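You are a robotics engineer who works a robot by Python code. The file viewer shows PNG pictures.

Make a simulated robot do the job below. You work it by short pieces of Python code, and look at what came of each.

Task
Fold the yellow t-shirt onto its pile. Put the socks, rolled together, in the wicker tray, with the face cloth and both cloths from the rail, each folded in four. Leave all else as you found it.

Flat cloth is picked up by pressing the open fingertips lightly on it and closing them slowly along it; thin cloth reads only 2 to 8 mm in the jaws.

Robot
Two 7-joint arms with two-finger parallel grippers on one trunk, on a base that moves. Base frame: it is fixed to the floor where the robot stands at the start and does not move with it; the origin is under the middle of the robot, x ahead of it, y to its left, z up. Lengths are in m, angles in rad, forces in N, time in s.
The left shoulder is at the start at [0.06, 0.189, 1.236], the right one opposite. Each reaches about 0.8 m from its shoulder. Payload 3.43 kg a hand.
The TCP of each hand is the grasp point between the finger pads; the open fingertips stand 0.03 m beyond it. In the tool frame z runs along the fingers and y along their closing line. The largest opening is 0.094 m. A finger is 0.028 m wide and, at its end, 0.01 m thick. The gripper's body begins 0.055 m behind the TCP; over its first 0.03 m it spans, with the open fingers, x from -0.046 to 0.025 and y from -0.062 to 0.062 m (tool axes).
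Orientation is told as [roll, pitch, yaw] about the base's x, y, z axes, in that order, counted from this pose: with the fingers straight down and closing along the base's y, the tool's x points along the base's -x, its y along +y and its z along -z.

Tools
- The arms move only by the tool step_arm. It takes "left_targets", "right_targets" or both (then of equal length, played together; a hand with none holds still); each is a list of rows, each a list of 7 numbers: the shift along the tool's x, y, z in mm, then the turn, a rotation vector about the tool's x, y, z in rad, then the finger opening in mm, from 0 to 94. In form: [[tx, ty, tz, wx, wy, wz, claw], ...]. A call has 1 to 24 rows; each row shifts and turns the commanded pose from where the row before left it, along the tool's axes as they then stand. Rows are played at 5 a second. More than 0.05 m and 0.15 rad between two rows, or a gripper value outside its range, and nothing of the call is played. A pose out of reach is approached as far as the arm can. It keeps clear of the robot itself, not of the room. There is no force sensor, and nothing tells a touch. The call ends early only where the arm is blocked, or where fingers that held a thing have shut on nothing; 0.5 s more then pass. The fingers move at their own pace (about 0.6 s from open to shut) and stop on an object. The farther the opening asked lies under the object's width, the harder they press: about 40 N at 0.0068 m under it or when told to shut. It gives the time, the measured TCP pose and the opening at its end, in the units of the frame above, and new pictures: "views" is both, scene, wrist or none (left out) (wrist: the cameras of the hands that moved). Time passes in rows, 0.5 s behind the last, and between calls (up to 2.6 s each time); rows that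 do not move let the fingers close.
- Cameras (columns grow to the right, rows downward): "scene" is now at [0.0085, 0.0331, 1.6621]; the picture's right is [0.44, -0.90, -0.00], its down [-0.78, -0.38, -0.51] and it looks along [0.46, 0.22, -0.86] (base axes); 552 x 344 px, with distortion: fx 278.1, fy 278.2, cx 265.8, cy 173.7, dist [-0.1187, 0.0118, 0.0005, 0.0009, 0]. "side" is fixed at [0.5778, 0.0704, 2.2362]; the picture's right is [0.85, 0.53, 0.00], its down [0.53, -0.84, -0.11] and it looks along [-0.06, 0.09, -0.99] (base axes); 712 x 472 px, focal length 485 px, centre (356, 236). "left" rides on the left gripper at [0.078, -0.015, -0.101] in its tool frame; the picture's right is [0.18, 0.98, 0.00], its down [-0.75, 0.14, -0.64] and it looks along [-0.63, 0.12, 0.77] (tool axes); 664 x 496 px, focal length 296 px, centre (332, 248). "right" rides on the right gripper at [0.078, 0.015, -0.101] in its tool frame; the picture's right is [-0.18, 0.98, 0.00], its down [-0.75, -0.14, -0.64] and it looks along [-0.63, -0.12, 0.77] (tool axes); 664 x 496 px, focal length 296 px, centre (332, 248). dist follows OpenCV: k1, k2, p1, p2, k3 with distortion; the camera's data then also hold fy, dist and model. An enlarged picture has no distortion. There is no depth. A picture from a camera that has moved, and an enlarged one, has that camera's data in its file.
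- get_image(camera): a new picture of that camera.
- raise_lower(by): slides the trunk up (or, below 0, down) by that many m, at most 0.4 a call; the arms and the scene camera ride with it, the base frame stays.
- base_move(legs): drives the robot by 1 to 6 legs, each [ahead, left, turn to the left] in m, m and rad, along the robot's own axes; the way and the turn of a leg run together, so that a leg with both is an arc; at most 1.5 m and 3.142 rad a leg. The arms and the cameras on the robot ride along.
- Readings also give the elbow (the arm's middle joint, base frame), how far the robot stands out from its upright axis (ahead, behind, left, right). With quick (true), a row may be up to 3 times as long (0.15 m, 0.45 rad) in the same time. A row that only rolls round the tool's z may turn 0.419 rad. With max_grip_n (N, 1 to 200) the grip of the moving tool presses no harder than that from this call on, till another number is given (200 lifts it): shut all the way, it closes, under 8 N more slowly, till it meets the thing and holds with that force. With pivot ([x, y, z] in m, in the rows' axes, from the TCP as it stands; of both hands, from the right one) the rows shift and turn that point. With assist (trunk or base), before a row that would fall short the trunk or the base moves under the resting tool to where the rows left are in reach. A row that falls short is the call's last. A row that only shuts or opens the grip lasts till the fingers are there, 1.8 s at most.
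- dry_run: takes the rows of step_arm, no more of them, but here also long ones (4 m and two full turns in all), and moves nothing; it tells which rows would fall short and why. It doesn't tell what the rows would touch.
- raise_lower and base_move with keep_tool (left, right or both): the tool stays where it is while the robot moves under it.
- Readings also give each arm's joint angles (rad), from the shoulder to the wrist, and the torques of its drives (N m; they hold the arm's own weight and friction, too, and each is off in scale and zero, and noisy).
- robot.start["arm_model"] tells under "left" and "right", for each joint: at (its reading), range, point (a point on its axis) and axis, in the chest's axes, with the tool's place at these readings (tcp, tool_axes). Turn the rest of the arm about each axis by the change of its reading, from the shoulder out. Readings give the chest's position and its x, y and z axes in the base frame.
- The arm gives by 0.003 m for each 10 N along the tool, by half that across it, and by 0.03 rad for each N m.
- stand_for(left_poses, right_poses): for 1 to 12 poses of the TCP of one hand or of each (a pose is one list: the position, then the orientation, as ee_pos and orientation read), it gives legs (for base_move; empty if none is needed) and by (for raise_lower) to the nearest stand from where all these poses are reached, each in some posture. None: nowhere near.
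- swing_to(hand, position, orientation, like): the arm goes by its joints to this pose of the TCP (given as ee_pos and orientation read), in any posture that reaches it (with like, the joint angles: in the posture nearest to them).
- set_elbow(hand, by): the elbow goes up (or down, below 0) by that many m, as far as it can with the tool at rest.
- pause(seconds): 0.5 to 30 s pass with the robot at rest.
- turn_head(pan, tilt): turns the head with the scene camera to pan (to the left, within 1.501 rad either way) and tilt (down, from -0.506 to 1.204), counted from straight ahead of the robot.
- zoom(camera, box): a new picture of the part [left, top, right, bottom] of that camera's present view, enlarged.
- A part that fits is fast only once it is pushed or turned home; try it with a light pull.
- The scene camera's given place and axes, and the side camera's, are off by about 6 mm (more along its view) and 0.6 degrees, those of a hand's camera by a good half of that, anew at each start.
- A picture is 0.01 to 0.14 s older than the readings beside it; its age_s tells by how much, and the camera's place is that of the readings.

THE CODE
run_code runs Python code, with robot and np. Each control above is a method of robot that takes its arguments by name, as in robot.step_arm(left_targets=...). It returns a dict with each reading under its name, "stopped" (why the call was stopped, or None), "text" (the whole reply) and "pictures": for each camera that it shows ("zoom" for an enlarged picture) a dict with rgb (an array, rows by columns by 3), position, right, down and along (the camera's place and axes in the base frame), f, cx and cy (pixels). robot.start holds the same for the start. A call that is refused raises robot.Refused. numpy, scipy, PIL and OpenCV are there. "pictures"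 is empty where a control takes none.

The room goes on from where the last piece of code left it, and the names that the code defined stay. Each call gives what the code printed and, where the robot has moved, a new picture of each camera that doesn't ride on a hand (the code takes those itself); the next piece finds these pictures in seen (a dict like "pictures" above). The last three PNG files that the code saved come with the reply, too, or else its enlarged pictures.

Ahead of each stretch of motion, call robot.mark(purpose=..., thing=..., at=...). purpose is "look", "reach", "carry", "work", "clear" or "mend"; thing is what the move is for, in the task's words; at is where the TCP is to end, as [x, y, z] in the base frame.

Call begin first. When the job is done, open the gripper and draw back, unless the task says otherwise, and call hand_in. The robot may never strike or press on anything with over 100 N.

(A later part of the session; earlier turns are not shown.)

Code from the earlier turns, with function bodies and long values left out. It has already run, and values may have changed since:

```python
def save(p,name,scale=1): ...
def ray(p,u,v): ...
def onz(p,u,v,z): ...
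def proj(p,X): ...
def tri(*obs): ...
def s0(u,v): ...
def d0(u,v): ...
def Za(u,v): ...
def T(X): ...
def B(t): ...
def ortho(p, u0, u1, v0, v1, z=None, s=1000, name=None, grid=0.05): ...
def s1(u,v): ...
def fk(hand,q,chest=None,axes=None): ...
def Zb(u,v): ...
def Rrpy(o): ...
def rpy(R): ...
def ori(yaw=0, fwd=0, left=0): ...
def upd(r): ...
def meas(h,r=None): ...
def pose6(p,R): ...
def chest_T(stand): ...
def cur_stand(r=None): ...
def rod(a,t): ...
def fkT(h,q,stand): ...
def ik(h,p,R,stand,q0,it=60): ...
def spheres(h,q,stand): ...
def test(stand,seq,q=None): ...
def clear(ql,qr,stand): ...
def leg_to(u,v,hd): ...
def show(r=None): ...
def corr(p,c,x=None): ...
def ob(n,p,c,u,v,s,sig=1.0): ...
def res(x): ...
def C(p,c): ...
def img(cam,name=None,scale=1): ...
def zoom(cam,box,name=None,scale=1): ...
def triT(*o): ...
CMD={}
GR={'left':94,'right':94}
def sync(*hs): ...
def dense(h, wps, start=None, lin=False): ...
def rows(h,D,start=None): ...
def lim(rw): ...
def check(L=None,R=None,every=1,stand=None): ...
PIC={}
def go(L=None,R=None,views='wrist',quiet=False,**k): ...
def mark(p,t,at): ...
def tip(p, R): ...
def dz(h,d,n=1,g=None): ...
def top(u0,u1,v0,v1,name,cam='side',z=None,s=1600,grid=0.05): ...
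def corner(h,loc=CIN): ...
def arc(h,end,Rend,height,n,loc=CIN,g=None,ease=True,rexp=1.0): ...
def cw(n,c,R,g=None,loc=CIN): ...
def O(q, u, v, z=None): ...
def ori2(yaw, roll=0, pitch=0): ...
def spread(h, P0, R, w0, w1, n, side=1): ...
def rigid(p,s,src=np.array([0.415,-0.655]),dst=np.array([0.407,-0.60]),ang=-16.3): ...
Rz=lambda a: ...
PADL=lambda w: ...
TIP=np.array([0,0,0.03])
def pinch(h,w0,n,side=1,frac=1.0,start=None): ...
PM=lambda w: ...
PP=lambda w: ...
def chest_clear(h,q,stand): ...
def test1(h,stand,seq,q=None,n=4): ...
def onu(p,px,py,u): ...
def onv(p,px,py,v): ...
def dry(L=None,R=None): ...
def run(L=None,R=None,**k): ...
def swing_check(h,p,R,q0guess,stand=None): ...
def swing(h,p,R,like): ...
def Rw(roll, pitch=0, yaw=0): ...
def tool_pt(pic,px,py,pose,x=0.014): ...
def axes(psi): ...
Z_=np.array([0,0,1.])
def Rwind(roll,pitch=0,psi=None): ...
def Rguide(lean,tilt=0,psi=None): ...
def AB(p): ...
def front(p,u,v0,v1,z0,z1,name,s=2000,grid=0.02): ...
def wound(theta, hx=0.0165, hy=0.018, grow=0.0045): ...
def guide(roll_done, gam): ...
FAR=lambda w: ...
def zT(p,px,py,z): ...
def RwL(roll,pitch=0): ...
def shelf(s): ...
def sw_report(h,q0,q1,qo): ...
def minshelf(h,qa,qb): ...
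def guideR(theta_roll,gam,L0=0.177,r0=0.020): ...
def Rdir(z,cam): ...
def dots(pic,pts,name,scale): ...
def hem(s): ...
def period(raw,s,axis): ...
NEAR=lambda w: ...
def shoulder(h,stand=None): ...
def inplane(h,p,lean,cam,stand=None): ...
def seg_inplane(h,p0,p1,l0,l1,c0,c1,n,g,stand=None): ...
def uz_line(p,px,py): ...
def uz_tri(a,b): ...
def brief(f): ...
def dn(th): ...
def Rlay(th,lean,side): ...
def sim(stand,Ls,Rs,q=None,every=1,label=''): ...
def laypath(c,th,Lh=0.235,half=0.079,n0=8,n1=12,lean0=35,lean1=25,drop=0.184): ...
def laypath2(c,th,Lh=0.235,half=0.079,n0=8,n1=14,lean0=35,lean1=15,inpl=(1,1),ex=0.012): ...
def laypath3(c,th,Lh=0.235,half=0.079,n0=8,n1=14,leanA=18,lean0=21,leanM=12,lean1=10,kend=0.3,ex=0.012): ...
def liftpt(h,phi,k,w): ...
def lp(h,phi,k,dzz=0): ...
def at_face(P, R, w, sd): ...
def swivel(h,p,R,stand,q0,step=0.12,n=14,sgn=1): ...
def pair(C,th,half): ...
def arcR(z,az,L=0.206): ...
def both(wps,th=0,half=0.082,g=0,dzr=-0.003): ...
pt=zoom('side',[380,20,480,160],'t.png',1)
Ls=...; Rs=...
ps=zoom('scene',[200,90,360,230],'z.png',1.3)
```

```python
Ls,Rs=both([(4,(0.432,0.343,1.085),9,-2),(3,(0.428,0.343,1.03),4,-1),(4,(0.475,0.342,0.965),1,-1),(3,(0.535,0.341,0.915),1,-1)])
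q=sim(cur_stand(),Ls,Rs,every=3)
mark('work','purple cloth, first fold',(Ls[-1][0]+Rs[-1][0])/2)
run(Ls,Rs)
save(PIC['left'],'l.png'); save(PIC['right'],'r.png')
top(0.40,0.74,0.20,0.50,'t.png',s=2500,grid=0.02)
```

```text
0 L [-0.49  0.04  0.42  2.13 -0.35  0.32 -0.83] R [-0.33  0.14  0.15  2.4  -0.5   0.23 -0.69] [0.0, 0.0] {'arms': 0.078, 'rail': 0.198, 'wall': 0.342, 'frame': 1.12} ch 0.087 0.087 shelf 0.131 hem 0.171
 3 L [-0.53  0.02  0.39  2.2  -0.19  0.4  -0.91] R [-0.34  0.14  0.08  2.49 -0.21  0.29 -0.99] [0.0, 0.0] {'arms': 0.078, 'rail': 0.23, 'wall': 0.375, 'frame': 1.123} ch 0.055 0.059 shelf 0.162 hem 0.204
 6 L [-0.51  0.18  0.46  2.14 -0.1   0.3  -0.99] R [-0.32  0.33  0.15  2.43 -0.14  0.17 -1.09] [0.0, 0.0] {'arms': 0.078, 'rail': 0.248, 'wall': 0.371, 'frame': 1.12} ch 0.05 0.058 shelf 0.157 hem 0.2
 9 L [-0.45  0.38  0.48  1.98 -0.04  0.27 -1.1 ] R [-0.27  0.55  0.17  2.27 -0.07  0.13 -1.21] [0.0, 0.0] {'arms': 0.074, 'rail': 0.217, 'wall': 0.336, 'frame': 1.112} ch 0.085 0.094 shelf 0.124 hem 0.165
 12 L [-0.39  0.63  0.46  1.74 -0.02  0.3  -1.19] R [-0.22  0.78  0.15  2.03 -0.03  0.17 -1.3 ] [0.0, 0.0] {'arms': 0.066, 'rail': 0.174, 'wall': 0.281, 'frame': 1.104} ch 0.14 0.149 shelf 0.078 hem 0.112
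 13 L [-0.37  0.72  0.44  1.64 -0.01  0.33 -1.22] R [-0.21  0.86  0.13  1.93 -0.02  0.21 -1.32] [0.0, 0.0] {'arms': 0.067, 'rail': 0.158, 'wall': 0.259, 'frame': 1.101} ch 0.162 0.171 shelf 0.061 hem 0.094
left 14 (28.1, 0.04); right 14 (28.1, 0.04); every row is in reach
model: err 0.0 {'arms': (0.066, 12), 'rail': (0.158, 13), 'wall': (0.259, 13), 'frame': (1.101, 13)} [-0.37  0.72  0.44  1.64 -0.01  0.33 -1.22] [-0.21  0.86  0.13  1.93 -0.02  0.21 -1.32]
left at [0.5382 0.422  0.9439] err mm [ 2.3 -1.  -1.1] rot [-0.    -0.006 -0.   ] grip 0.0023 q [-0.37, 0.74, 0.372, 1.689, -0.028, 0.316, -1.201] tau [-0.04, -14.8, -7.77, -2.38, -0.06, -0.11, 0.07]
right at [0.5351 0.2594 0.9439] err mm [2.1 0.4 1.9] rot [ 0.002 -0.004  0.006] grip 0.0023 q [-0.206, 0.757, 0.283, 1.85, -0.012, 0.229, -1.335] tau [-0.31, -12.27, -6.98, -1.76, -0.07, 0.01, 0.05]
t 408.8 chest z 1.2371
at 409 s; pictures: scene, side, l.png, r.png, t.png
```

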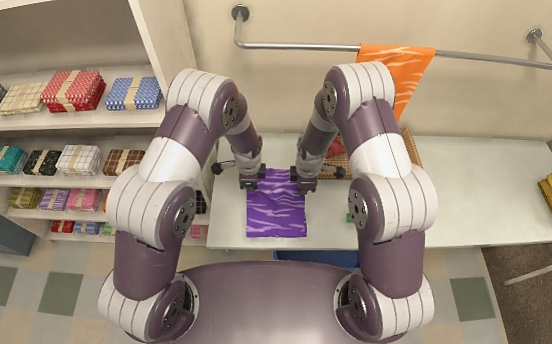

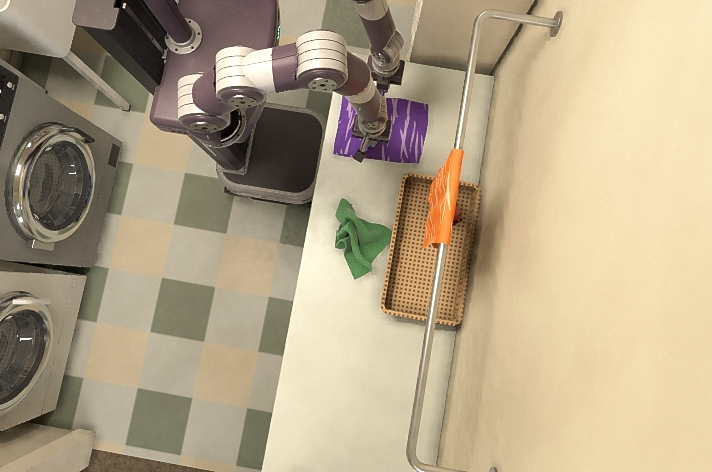

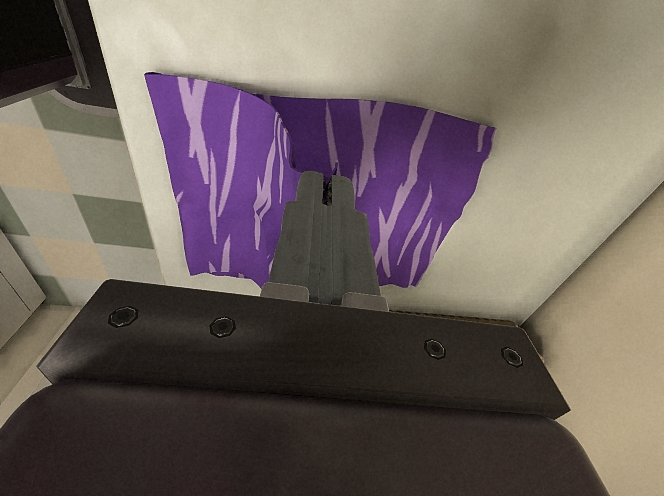

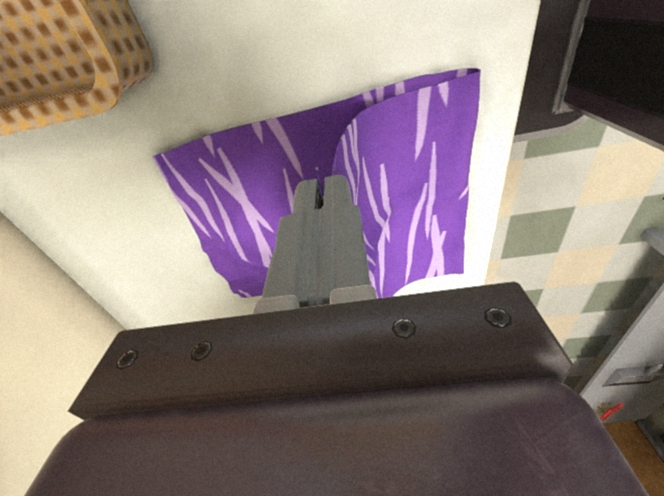

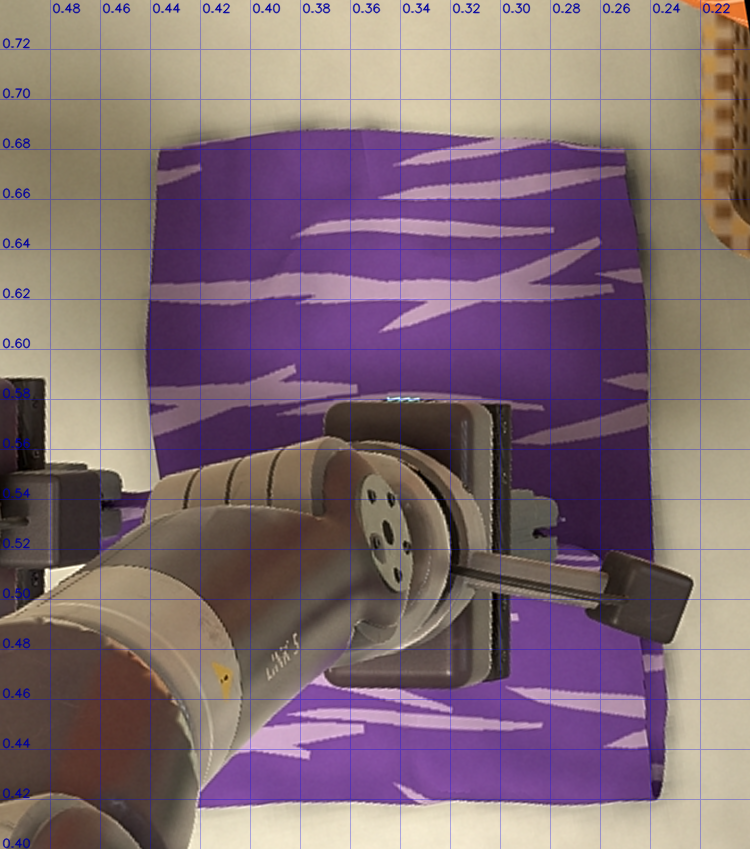

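```python
BL=zT(PIC['left'],495,128,0.803); BR=zT(PIC['right'],154,156,0.803); print(BL,BR)
PL=np.array([BL[0]-0.039-0.002,BL[1]-0.013+0.001,0.8]); PR=np.array([BR[0]-0.039-0.001,BR[1]+0.0115-0.001,0.8]); print(PL,PR,np.linalg.norm(PL-PR))
RL=ori(-90,0,0); RR=ori(90,0,0)
Ls=dense('left',[cw(3,PL+[-0.035,0,0.062],RL,0,TIP),cw(4,PL+[0.009,0,0.017],RL,0,TIP)])
Rs=dense('right',[cw(3,PR+[-0.035,0,0.059],RR,0,TIP),cw(4,PR+[0.009,0,0.014],RR,0,TIP)])
mark('work','purple cloth, first fold',(Ls[-1][0]+Rs[-1][0])/2)
run(Ls,Rs)
pl=zoom('left',[220,90,440,255],'l.png'); pr=zoom('right',[220,90,440,255],'r.png')
zoom('scene',[220,130,330,245],'z.png',1.3)
```

```text
[0.6751 0.4429 0.803 ] [0.6882 0.2529 0.803 ]
[0.6341 0.4309 0.8   ] [0.6482 0.2634 0.8   ] 0.16809241505790792
left 7 (31.6, 0.008); right 7 (37.7, 0.008); every row is in reach
model: err 0.0 {'arms': (0.069, 0), 'rail': (0.111, 4), 'wall': (0.136, 6), 'frame': (1.1, 3)} [-0.27  1.3   0.19  1.09  0.    0.57 -1.31] [-0.16  1.35  0.08  1.14 -0.    0.56 -1.4 ]
left at [0.6452 0.4296 0.8462] err mm [ 2.1 -1.3 -0.8] rot [0.001 0.    0.003] grip 0.0023 q [-0.276, 1.292, 0.194, 1.08, -0.003, 0.574, -1.295] tau [-0.02, -18.24, -8.99, -3.35, -0.05, -0.06, 0.04]
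right at [0.6593 0.2653 0.8465] err mm [2.1 1.9 2.5] rot [ 0.005 -0.002  0.007] grip 0.0023 q [-0.161, 1.335, 0.094, 1.147, 0.007, 0.562, -1.417] tau [-0.36, -16.48, -8.54, -3.11, -0.04, 0.04, 0.02]
t 411.4 chest z 1.2372
at 411 s; pictures: scene, side, l.png, r.png, z.png
```

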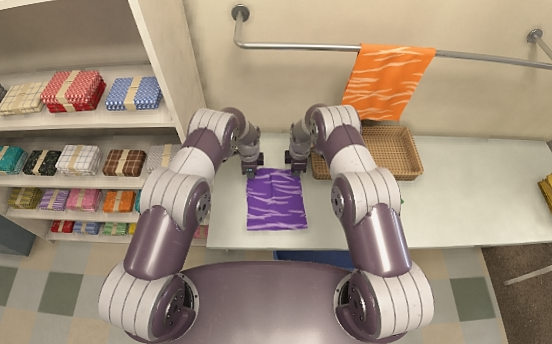

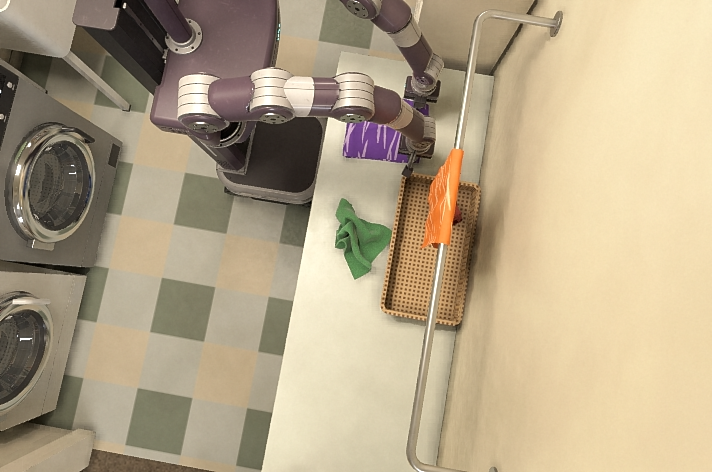

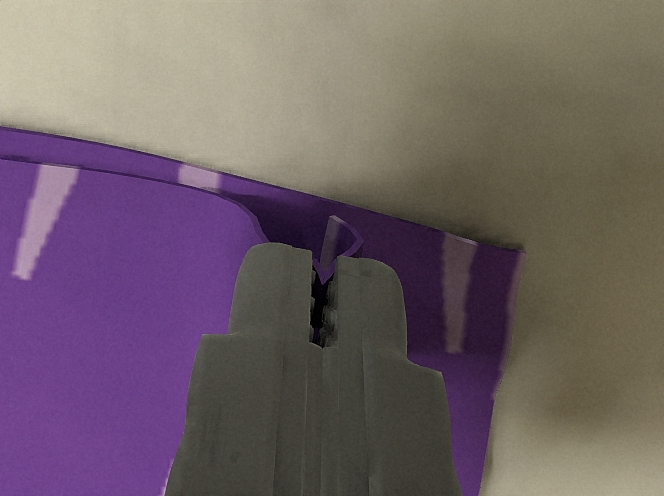

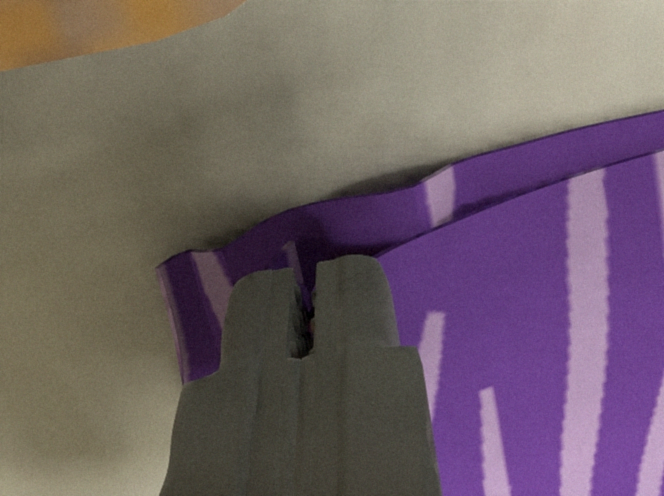

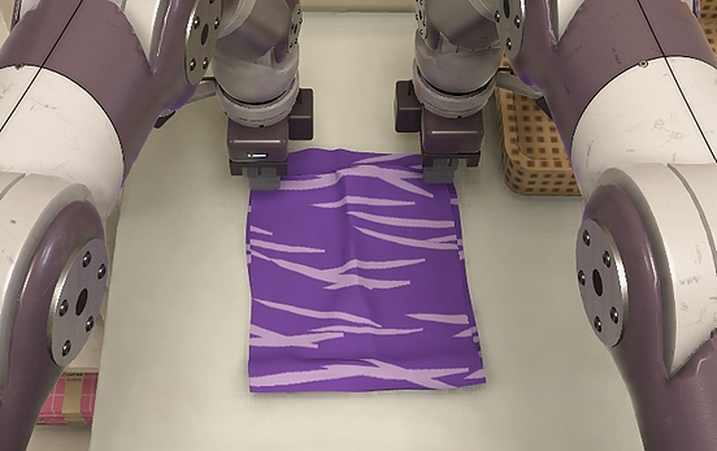

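```python
print('BL',zT(pl,525,252,0.803),'tip',zT(pl,333,216,0.803),'edge top',zT(pl,180,185,0.804),'edge bot',zT(pl,180,165,0.803))
print('BR',zT(pr,157,265,0.803),'tip',zT(pr,288,243,0.803),'edge top',zT(pr,570,178,0.804),'edge bot',zT(pr,560,135,0.803))
print(corner('left',TIP),corner('right',TIP))
```

```text
BL [0.6799 0.444  0.803 ] tip [0.6459 0.4442 0.803 ] edge top [0.6201 0.4451 0.804 ] edge bot [0.6198 0.448  0.803 ]
BR [0.6861 0.2534 0.803 ] tip [0.6625 0.2534 0.803 ] edge top [0.6145 0.2499 0.804 ] edge bot [0.6158 0.243  0.803 ]
[0.6452 0.4296 0.8162] [0.6593 0.2654 0.8165]
at 411 s; pictures: none, as the robot has not moved
```

```python
PL=np.array([0.6355,0.4325,0.8018]); PR=np.array([0.6465,0.2605,0.7995])
Ls=dense('left',[cw(2,PL+[0.002,0,0.008],RL,0,TIP),cw(2,PL,RL,0,TIP)]); Rs=dense('right',[cw(2,PR+[0.003,0,0.008],RR,0,TIP),cw(2,PR,RR,0,TIP)])
Ls+=[at_face(PL-[0.001,0,0],RL,w,-1) for w in (7,13,19,25,30,30)]
Rs+=[at_face(PR-[0.001,0,0],RR,w,1) for w in (7,13,19,25,30,30)]
for S in (Ls,Rs):
    p,R,w=S[-1]; S+=[(p+Z_*0.012,R,w),(p+Z_*0.035,R,w)]
mark('work','purple cloth, first fold',(Ls[-1][0]+Rs[-1][0])/2)
run(Ls,Rs,max_grip_n=40)
pl=zoom('left',[220,70,440,235],'l.png'); pr=zoom('right',[220,80,440,245],'r.png')
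ps=zoom('scene',[220,130,330,245]); ortho(ps,0.42,0.72,0.20,0.48,z=0.803,s=2500,name='so.png',grid=0.02)
```

```text
left 12 (23.0, 0.0); right 12 (23.0, 0.0); every row is in reach
model: err 0.0002 {'arms': (0.08, 3), 'rail': (0.107, 11), 'wall': (0.133, 8), 'frame': (1.097, 2)} [-0.27  1.25  0.19  1.1   0.    0.6  -1.31] [-0.15  1.3   0.09  1.17 -0.    0.58 -1.41]
left at [0.6511 0.4316 0.8665] err mm [ 1.6 -0.9 -0.3] rot [ 0.002 -0.004  0.003] grip 0.03 q [-0.269, 1.246, 0.19, 1.098, -0.005, 0.604, -1.3] tau [0.11, -17.93, -9.52, -3.76, 0.07, 0.0, -0.03]
right at [0.662  0.262  0.8672] err mm [1.5 1.5 2.7] rot [ 0.005 -0.004  0.007] grip 0.0304 q [-0.154, 1.278, 0.098, 1.178, 0.009, 0.581, -1.424] tau [-0.32, -16.18, -8.91, -3.38, -0.03, 0.05, -0.01]
t 414.3 chest z 1.2371
at 414 s; pictures: scene, side, l.png, r.png, so.png
```

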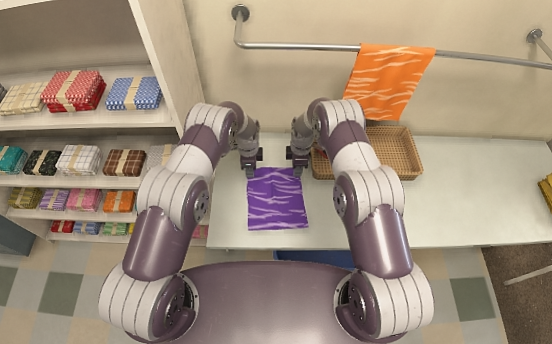

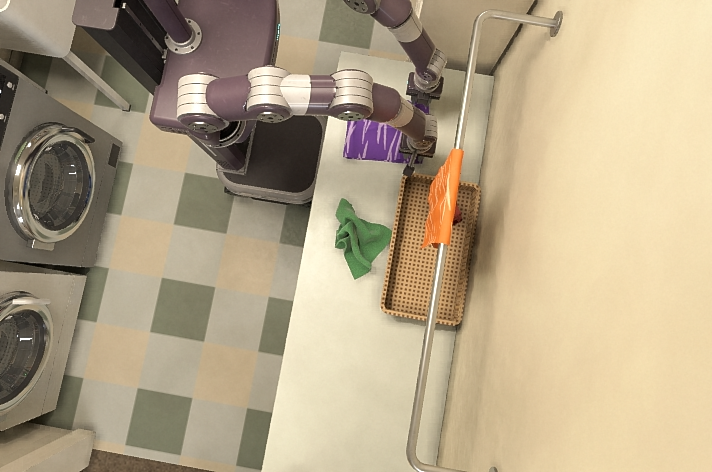

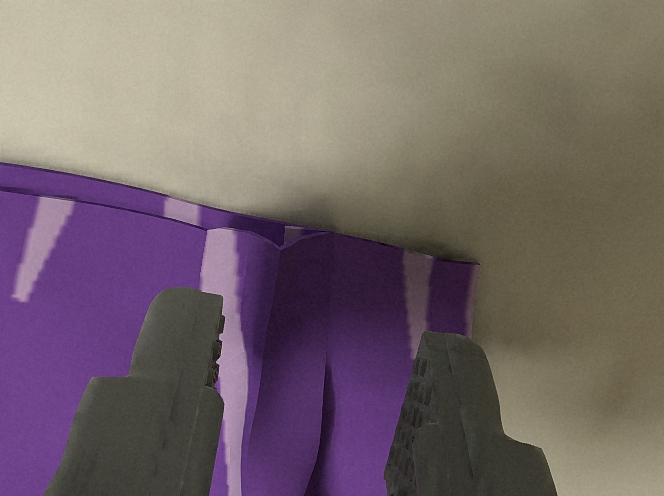

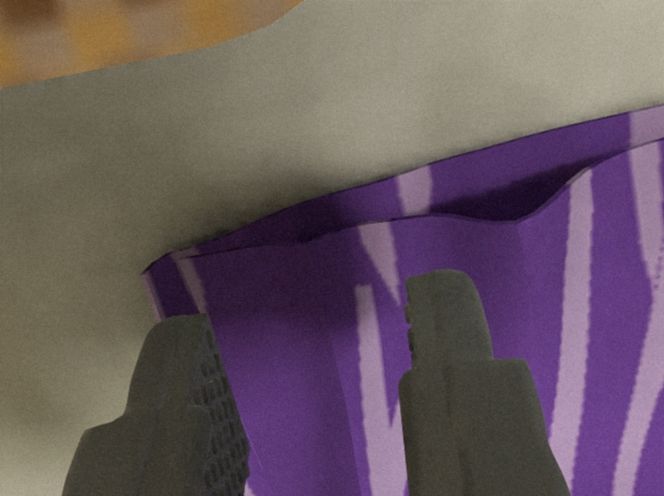

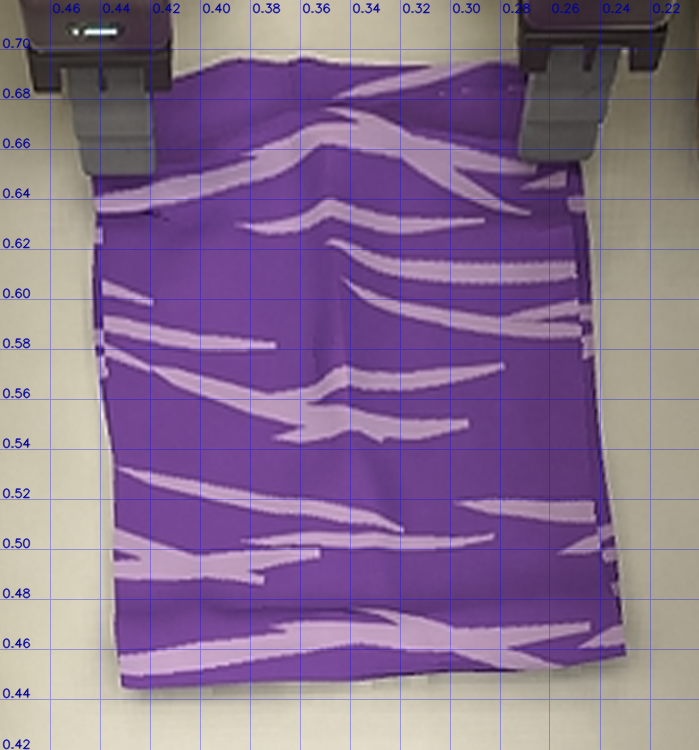

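```python
Rs=dense('right',[cw(6,(0.56,0.285,0.86),ori(46,0,2),30,TIP),cw(7,(0.466,0.332,0.832),ori(3,0,2),30,TIP)])
Ls=dense('left',[cw(6,(0.655,0.435,0.848),ori(-122,1,0),30,TIP),cw(7,(0.662,0.43,0.848),ori(-165,2,0),30,TIP)])
mark('reach','centre line of the purple cloth',Rs[-1][0])
run(Ls,Rs)
pr=PIC['right']; save(PIC['left'],'l.png')
ortho(pr,0.41,0.55,0.20,0.46,z=0.804,s=3500,name='ro.png',grid=0.01)
ortho(PIC['left'],0.62,0.73,0.22,0.48,z=0.803,s=3500,name='lo.png',grid=0.01)
```

```text
left 13 (3.0, 0.107); right 13 (19.8, 0.128); every row is in reach
model: err 0.0002 {'arms': (0.031, 12), 'rail': (0.109, 0), 'wall': (0.103, 12), 'frame': (1.102, 0)} [-0.27  1.24  0.18  1.09 -0.01  0.6  -2.61] [-0.45  0.81  0.63  1.66  0.68  0.05 -0.28]
left at [0.6629 0.4284 0.8779] err mm [ 2.  -1.6 -0.1] rot [-0.001 -0.007 -0.004] grip 0.03 q [-0.272, 1.227, 0.194, 1.084, -0.017, 0.595, -2.604] tau [0.63, -18.85, -9.16, -3.6, 0.08, -0.14, 0.02]
right at [0.4663 0.3319 0.8647] err mm [0.3 1.  2.7] rot [ 0.006 -0.008  0.007] grip 0.0304 q [-0.445, 0.761, 0.684, 1.632, 0.709, 0.051, -0.314] tau [-0.42, -12.14, -6.04, -1.12, 0.0, 0.11, -0.01]
t 417.3 chest z 1.2372
at 417 s; pictures: scene, side, l.png, ro.png, lo.png
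```

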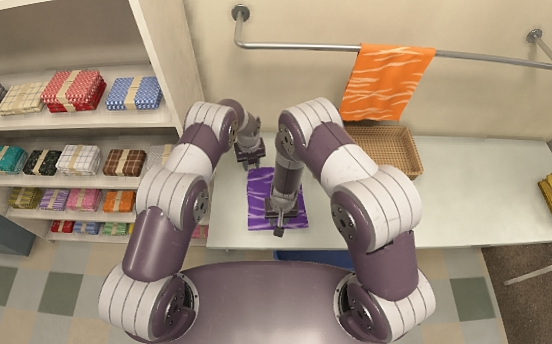

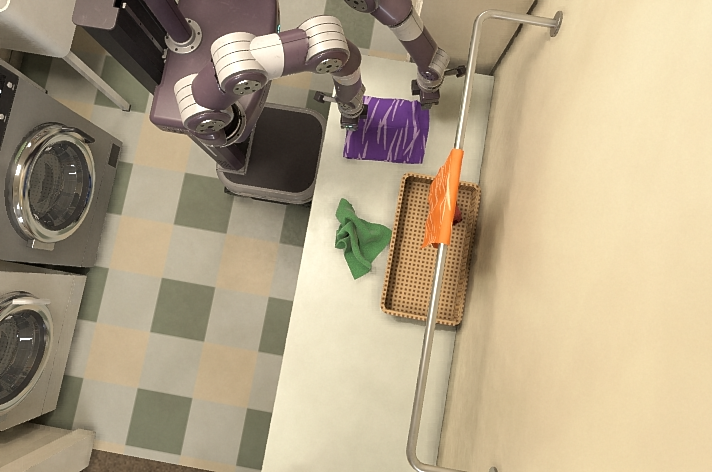

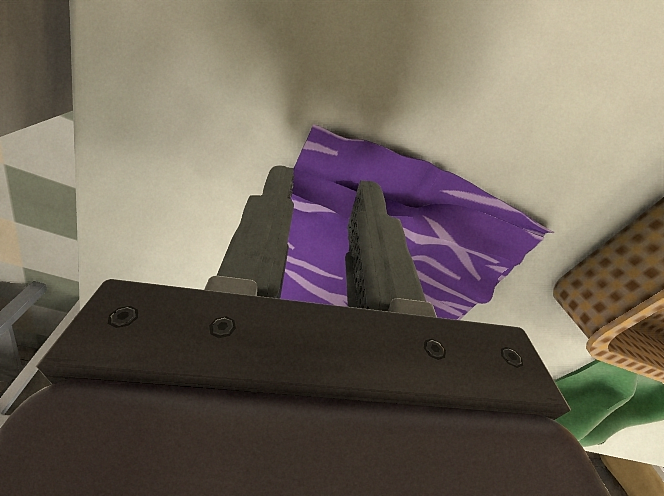

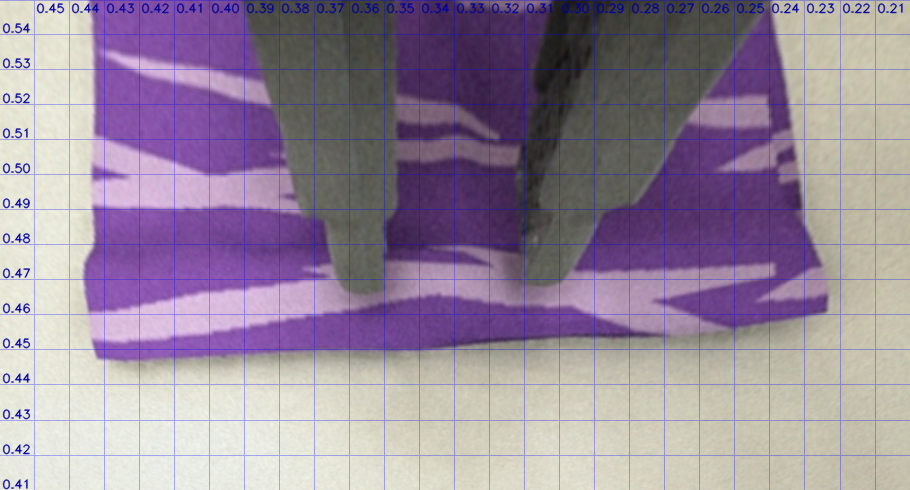

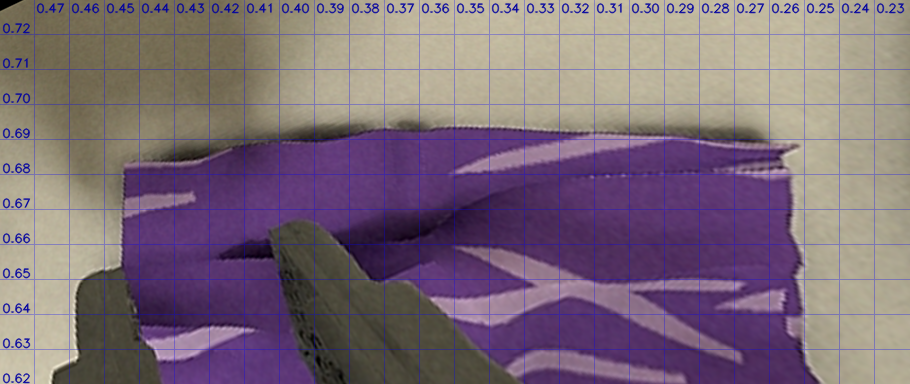

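```python
RR=ori(3,0,0); PN=np.array([0.465,0.330,0.7968])
Rs=dense('right',[cw(2,PN+Z_*0.009,RR,30,TIP),cw(2,PN,RR,30,TIP)]); Rs+=[Rs[-1]]
p=Rs[-1][0]; Rs+=[(p+np.array([0.0006*(i%2),0,0]),RR,w) for i,w in enumerate((24,18,12,6,0,0),1)]
g0=dict(GR); GR['right']=0
Rs+=dense('right',[cw(3,PN+Z_*0.008,ori(3,0,12),0,TIP)],start=Rs[-1][:2]); GR.update(g0)
RL=ori(-177,2,-1); PF=np.array([0.668,0.350,0.7985])
Ls=[(CMD['left'][0],CMD['left'][1],30)]*(len(Rs)-3)+dense('left',[cw(5,PF+Z_*0.03,RL,32,TIP),cw(2,PF+Z_*0.008,RL,32,TIP),cw(2,PF,RL,32,TIP)])
Rs+=[Rs[-1]]*(len(Ls)-len(Rs))
q=sim(cur_stand(),Ls,Rs,every=30)
mark('work','purple cloth, second fold',PF+Z_*0.03)
run(Ls,Rs,max_grip_n=25)
pl=zoom('left',[220,70,440,235],'l.png'); save(PIC['right'],'r.png')
```

```text
0 L [-0.27  1.23  0.19  1.08 -0.01  0.6  -2.61] R [-0.45  0.89  0.58  1.65  0.69  0.03 -0.28] [0.0, 0.0002] {'arms': 0.023, 'rail': 0.115, 'wall': 0.103, 'frame': 1.157} ch 0.14 0.053 shelf 0.067 hem -0.001
 19 L [-0.4   1.55  0.06  0.75  0.01  0.74 -2.7 ] R [-0.32  0.51  1.41  1.01  0.92  0.25 -0.62] [0.0, 0.0001] {'arms': 0.042, 'rail': 0.155, 'wall': 0.091, 'frame': 1.144} ch 0.083 0.06 shelf 0.101 hem -0.001
left 20 (25.8, 0.042); right 20 (15.8, 0.07); every row is in reach
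model: err 0.0002 {'arms': (0.011, 3), 'rail': (0.115, 0), 'wall': (0.091, 15), 'frame': (1.144, 13)} [-0.4   1.55  0.06  0.75  0.01  0.74 -2.7 ] [-0.32  0.51  1.41  1.01  0.92  0.25 -0.62]
left at [0.6692 0.349  0.8296] err mm [ 2.2 -1.5  1.1] rot [ 0.002 -0.008  0.002] grip 0.03 q [-0.408, 1.529, 0.086, 0.742, -0.003, 0.738, -2.683] tau [0.71, -17.03, -8.8, -3.84, 0.0, -0.12, -0.03]
right at [0.466  0.3248 0.8368] err mm [1.  1.  2.7] rot [ 0.007 -0.001  0.003] grip 0.0029 q [-0.318, 0.469, 1.452, 0.974, 0.881, 0.267, -0.585] tau [-0.37, -9.5, -6.51, -2.05, 0.01, 0.19, 0.02]
t 422.9 chest z 1.2372
at 423 s; pictures: scene, side, l.png, r.png
```

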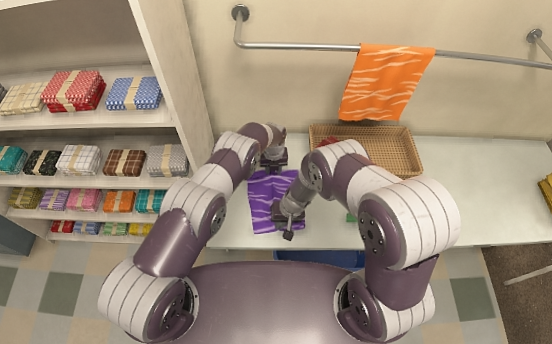

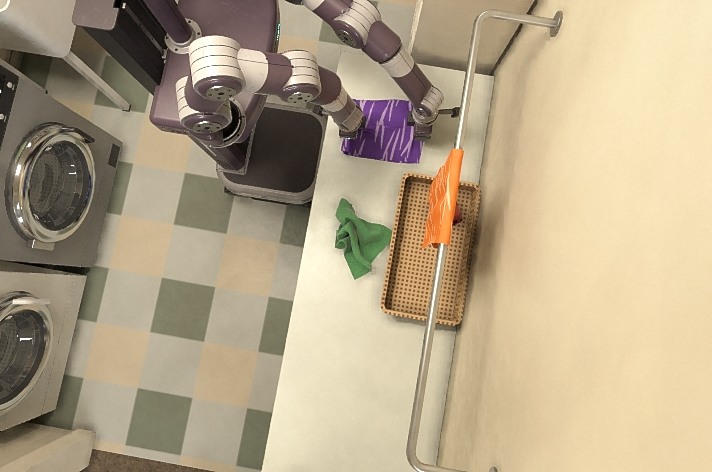

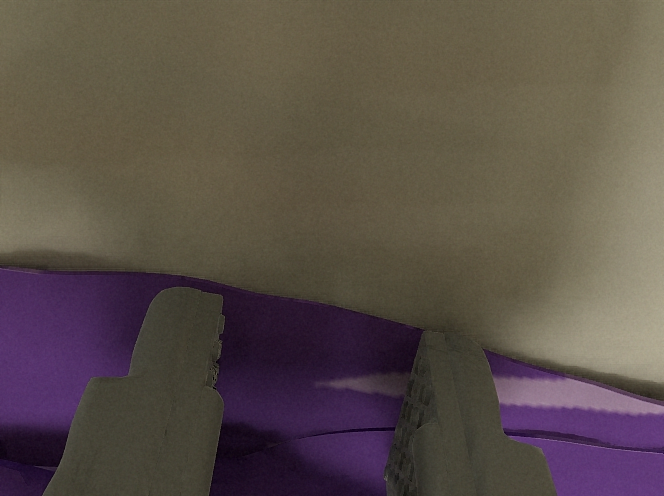

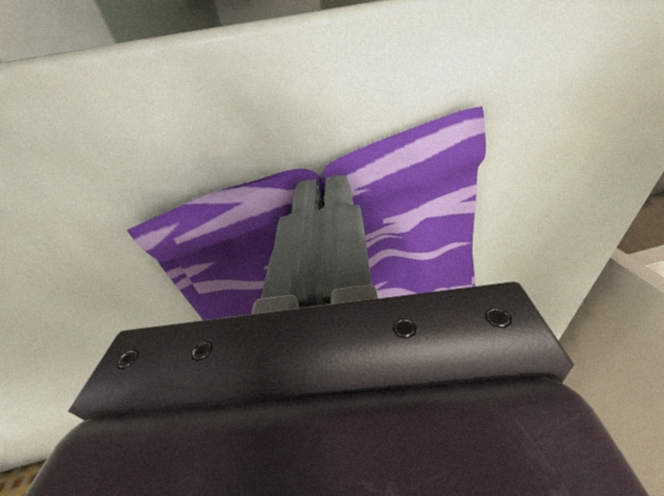

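```python
print('bottom hem',zT(pl,320,302,0.8015),'top hem',zT(pl,320,435,0.804),zT(pl,230,462,0.804),zT(pl,390,430,0.804))
m=meas('left'); print([np.round(m[0]+m[1]@np.array([x,y,0.03]),4) for x in (0.014,-0.014) for y in (0.015,-0.015)])
pr=zoom('right',[270,135,380,220],'r.png')
top(0.42,0.72,0.20,0.48,'t.png',s=2500,grid=0.02)
```

```text
bottom hem [0.6862 0.3516 0.8015] top hem [0.6642 0.3464 0.804 ] [0.6554 0.3603 0.804 ] [0.6677 0.3352 0.804 ]
[array([0.6852, 0.3343, 0.8005]), array([0.6836, 0.3643, 0.7999]), array([0.6573, 0.3328, 0.7993]), array([0.6557, 0.3628, 0.7988])]
at 423 s; pictures: r.png, t.png
```

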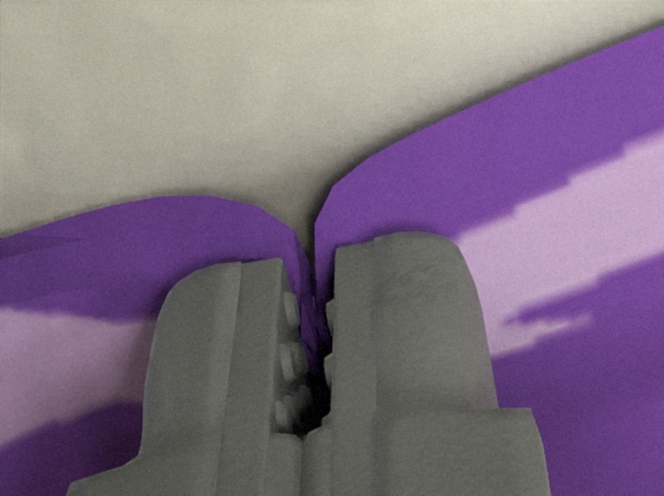

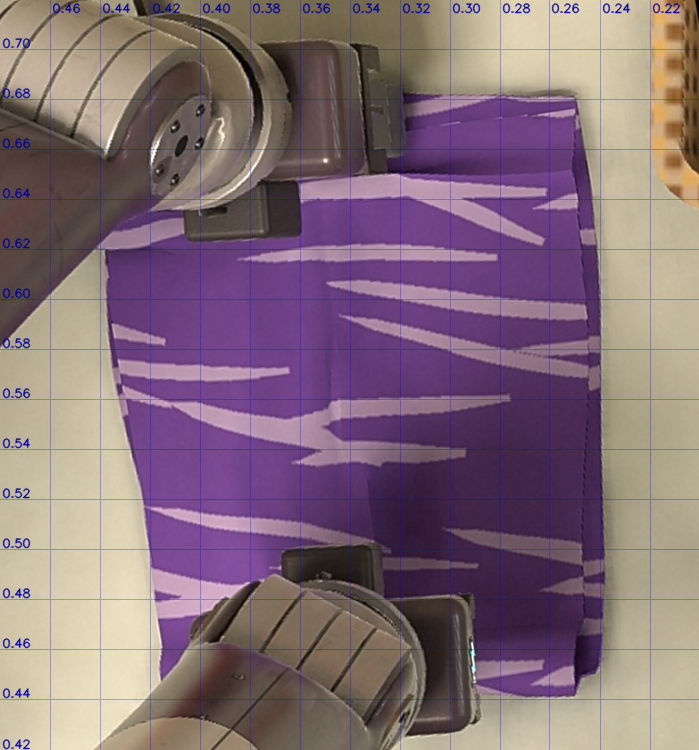

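```python
RL=ori(-174,1,-1); PF=np.array([0.6565,0.3485,0.7980])
p0=CMD['left'][0]
Ls=[(p0+Z_*0.010,CMD['left'][1],32)]+dense('left',[cw(1,PF+Z_*0.011,RL,32,TIP),cw(2,PF,RL,32,TIP)],start=(p0+Z_*0.010,CMD['left'][1])); Ls+=[Ls[-1]]
p=Ls[-1][0]; Ls+=[(p+np.array([0.0006*(i%2),0,0]),RL,w) for i,w in enumerate((27,21,15,9,3,0,0),1)]
Ls+=[(p+Z_*0.004,RL,0),(p+Z_*0.012,RL,0),(p+Z_*0.026,RL,0)]
pr_,Rr_=CMD['right']; Rs=[(pr_,Rr_,0)]*(len(Ls)-2)+[(pr_+Z_*0.006,Rr_,0),(pr_+Z_*0.018,Rr_,0)]
mark('work','purple cloth, second fold',Ls[-1][0])
run(Ls,Rs)
pl=zoom('left',[170,40,490,280],'l.png'); pr=zoom('right',[170,40,490,280],'r.png')
```

```text
left 15 (14.0, 0.055); right 15 (12.0, 0.0); every row is in reach
model: err 0.0002 {'arms': (0.04, 1), 'rail': (0.14, 14), 'wall': (0.091, 0), 'frame': (1.143, 0)} [-0.41  1.41  0.13  0.86  0.02  0.72 -2.64] [-0.32  0.43  1.42  1.05  0.85  0.27 -0.54]
left at [0.6579 0.3478 0.8535] err mm [ 1.9 -1.2 -0.5] rot [ 0.002 -0.005  0.001] grip 0.0023 q [-0.415, 1.4, 0.136, 0.86, 0.007, 0.716, -2.632] tau [0.24, -18.66, -9.94, -4.5, -0.03, 0.0, 0.02]
right at [0.466  0.3239 0.8546] err mm [1.  0.2 2.5] rot [ 0.007 -0.001  0.003] grip 0.0029 q [-0.316, 0.401, 1.433, 1.052, 0.853, 0.274, -0.56] tau [-0.34, -9.53, -6.86, -2.14, -0.03, 0.25, 0.05]
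t 427.6 chest z 1.2371
at 428 s; pictures: scene, side, l.png, r.png
```

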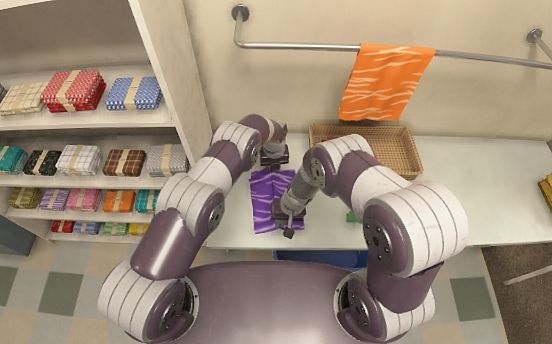

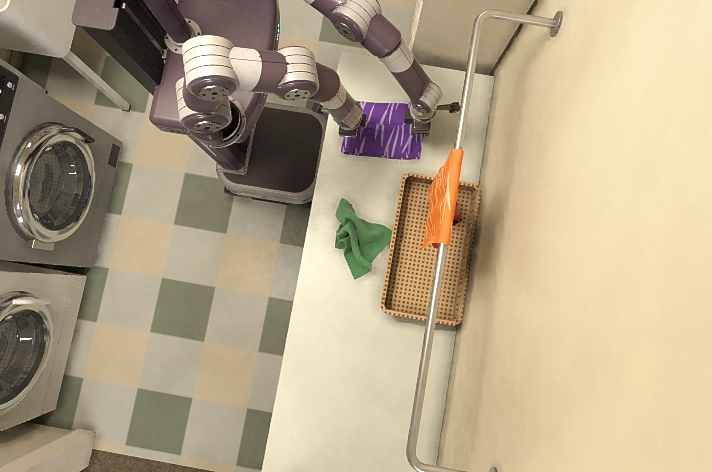

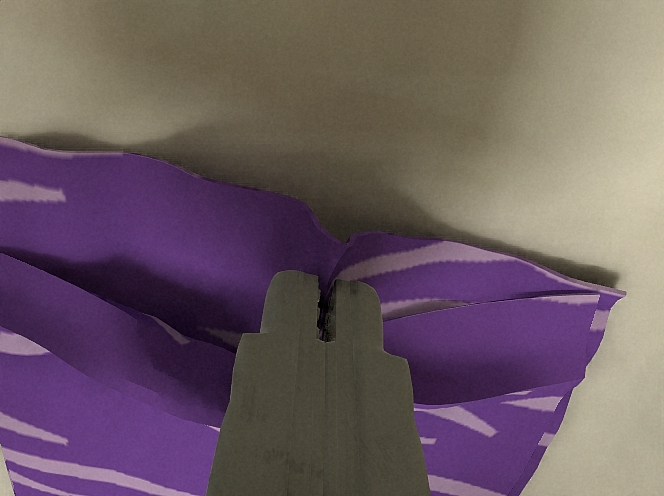

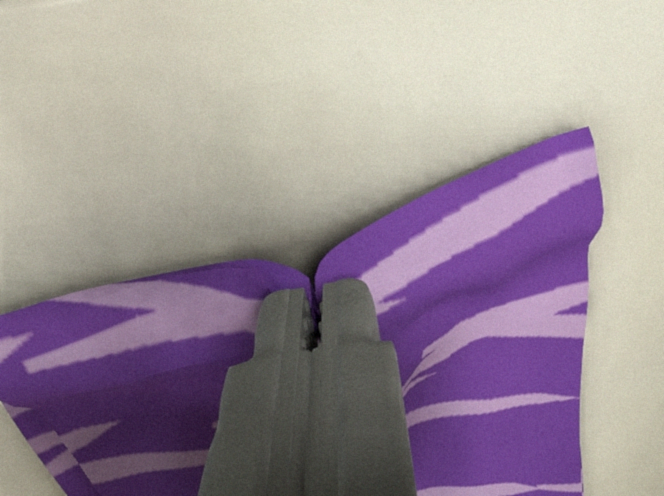

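```python
a0=CMD['right'][0]+CMD['right'][1]@TIP; b0=CMD['left'][0]+CMD['left'][1]@TIP
half=np.linalg.norm((b0-a0)[:2])/2; print(half,a0,b0)
def pr2(C,th,hf=half):
    a,b=pair(C,th,hf); return a-Z_*0.003,b
W=[(4,(0.560,0.339,0.88),9,9),(4,(0.558,0.338,0.935),30,5),(8,(0.56,0.335,0.945),90,0)]
Ls=dense('left',[cw(nn,pr2(C,th)[1],ori(-180+th,3,0),0,TIP) for nn,C,th,tl in W])
Rs=dense('right',[cw(nn,pr2(C,th)[0],ori(th,0 if th<90 else 3,tl),0,TIP) for nn,C,th,tl in W])
q=sim(cur_stand(),Ls,Rs,every=3)
mark('carry','purple cloth, folded in four',(Ls[-1][0]+Rs[-1][0])/2)
run(Ls,Rs)
pl=zoom('left',[170,40,490,280],'l.png'); pr=zoom('right',[170,40,490,280],'r.png')
zoom('scene',[220,130,340,230],'z.png',1.3)
```

```text
0.09619576393999892 [0.465  0.33   0.8228] [0.6565 0.3485 0.824 ]
 0 L [-0.41  1.35  0.15  0.91  0.    0.71 -2.62] R [-0.33  0.39  1.38  1.13  0.79  0.26 -0.51] [0.0, 0.0] {'arms': 0.038, 'rail': 0.134, 'wall': 0.102, 'frame': 1.144} ch 0.109 0.053 shelf 0.104 hem 0.003
 3 L [-0.42  1.19  0.19  1.04 -0.03  0.68 -2.55] R [-0.34  0.3   1.23  1.35  0.62  0.26 -0.41] [0.0, 0.0] {'arms': 0.037, 'rail': 0.115, 'wall': 0.109, 'frame': 1.146} ch 0.134 0.054 shelf 0.107 hem 0.005
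 6 L [-0.38  1.    0.23  1.2  -0.03  0.66 -2.31] R [-0.3   0.2   1.1   1.52  0.33  0.32 -0.44] [0.0, 0.0] {'arms': 0.066, 'rail': 0.092, 'wall': 0.128, 'frame': 1.135} ch 0.166 0.073 shelf 0.104 hem -0.028
 9 L [-0.35  0.89  0.28  1.33 -0.03  0.6  -1.99] R [-0.24  0.18  1.08  1.5   0.16  0.36 -0.69] [0.0002, 0.0] {'arms': 0.09, 'rail': 0.095, 'wall': 0.167, 'frame': 1.125} ch 0.183 0.116 shelf 0.077 hem -0.004
 12 L [-0.34  0.77  0.34  1.47 -0.03  0.51 -1.61] R [-0.19  0.23  1.05  1.42  0.05  0.42 -1.02] [0.0, 0.0] {'arms': 0.096, 'rail': 0.114, 'wall': 0.206, 'frame': 1.112} ch 0.197 0.157 shelf 0.046 hem 0.035
 15 L [-0.33  0.65  0.42  1.63 -0.04  0.39 -1.21] R [-0.15  0.33  0.99  1.3  -0.02  0.47 -1.4 ] [0.0, 0.0] {'arms': 0.103, 'rail': 0.144, 'wall': 0.238, 'frame': 1.079} ch 0.182 0.199 shelf 0.044 hem 0.068
left 16 (19.6, 0.131); right 16 (19.5, 0.132); every row is in reach
model: err 0.0002 {'arms': (0.037, 1), 'rail': (0.09, 7), 'wall': (0.102, 0), 'frame': (1.079, 15)} [-0.33  0.65  0.42  1.63 -0.04  0.39 -1.21] [-0.15  0.33  0.99  1.3  -0.02  0.47 -1.4 ]
left at [0.5592 0.4299 0.9742] err mm [ 0.8 -1.3 -0.8] rot [-0.002 -0.004 -0.004] grip 0.0023 q [-0.339, 0.639, 0.435, 1.627, -0.045, 0.386, -1.201] tau [0.47, -13.87, -8.84, -3.07, 0.14, -0.01, 0.02]
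right at [0.5603 0.2393 0.9742] err mm [1.9 0.5 2.2] rot [ 0.004 -0.006  0.011] grip 0.0028 q [-0.143, 0.316, 0.997, 1.299, -0.012, 0.473, -1.421] tau [-0.87, -11.29, -8.29, -2.84, -0.11, -0.09, -0.01]
t 431.3 chest z 1.2371
at 432 s; pictures: scene, side, l.png, r.png, z.png
```

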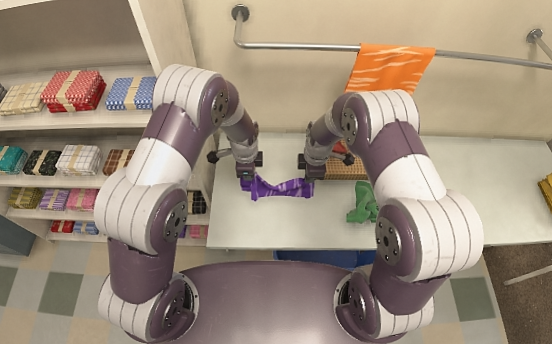

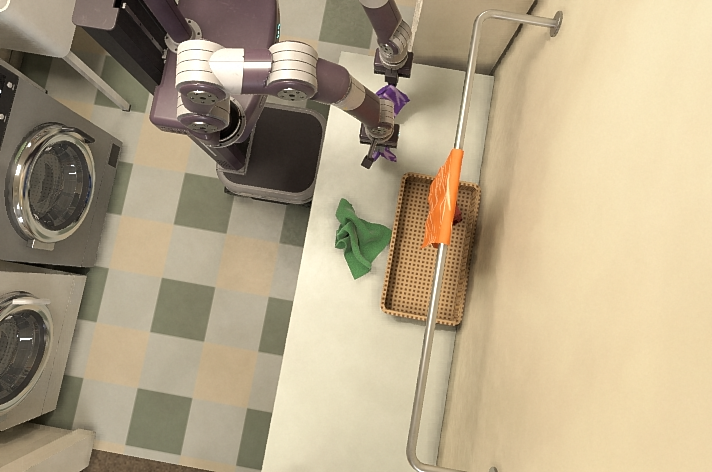

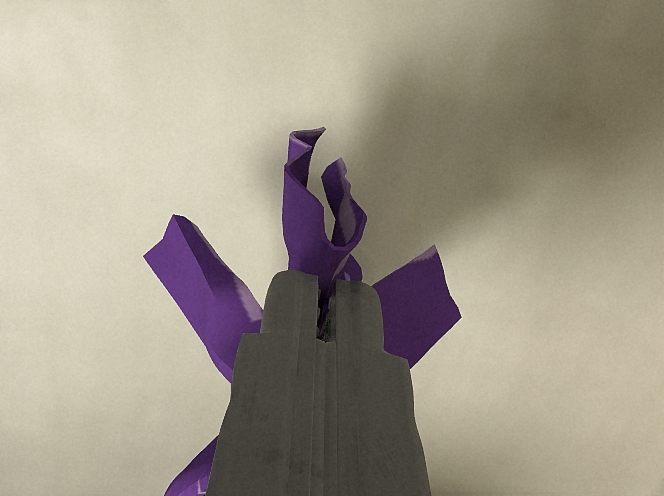

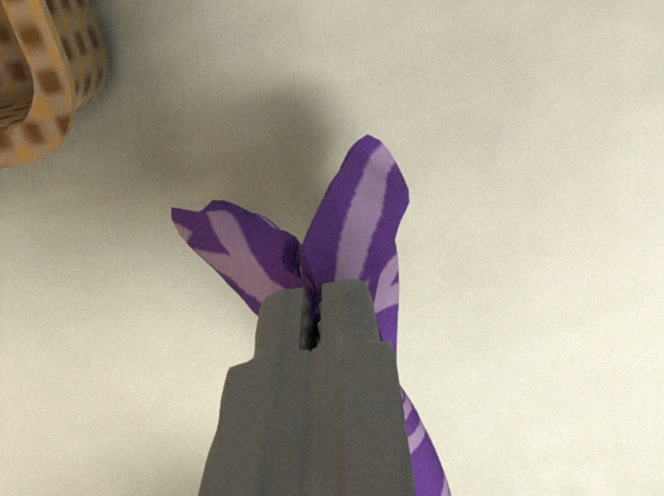

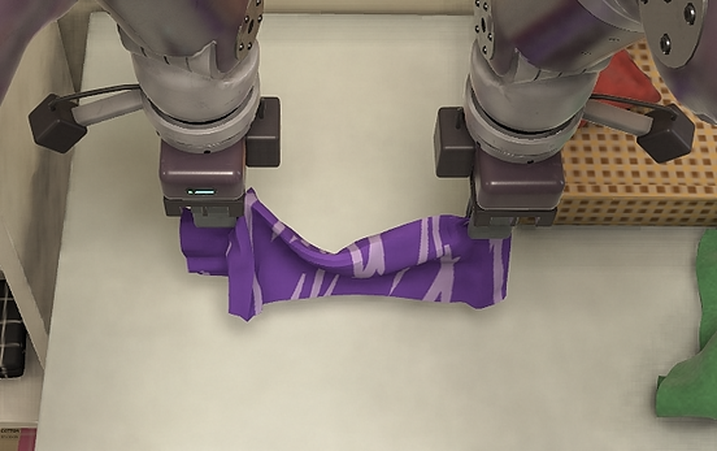

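```python
zoom('scene',[236,165,324,212],'z.png',1.7)
zoom('side',[360,75,430,170],'t.png',1.3)
save(img('left'),'l.png')
```

```text
at 432 s; pictures: z.png, t.png, l.png
```

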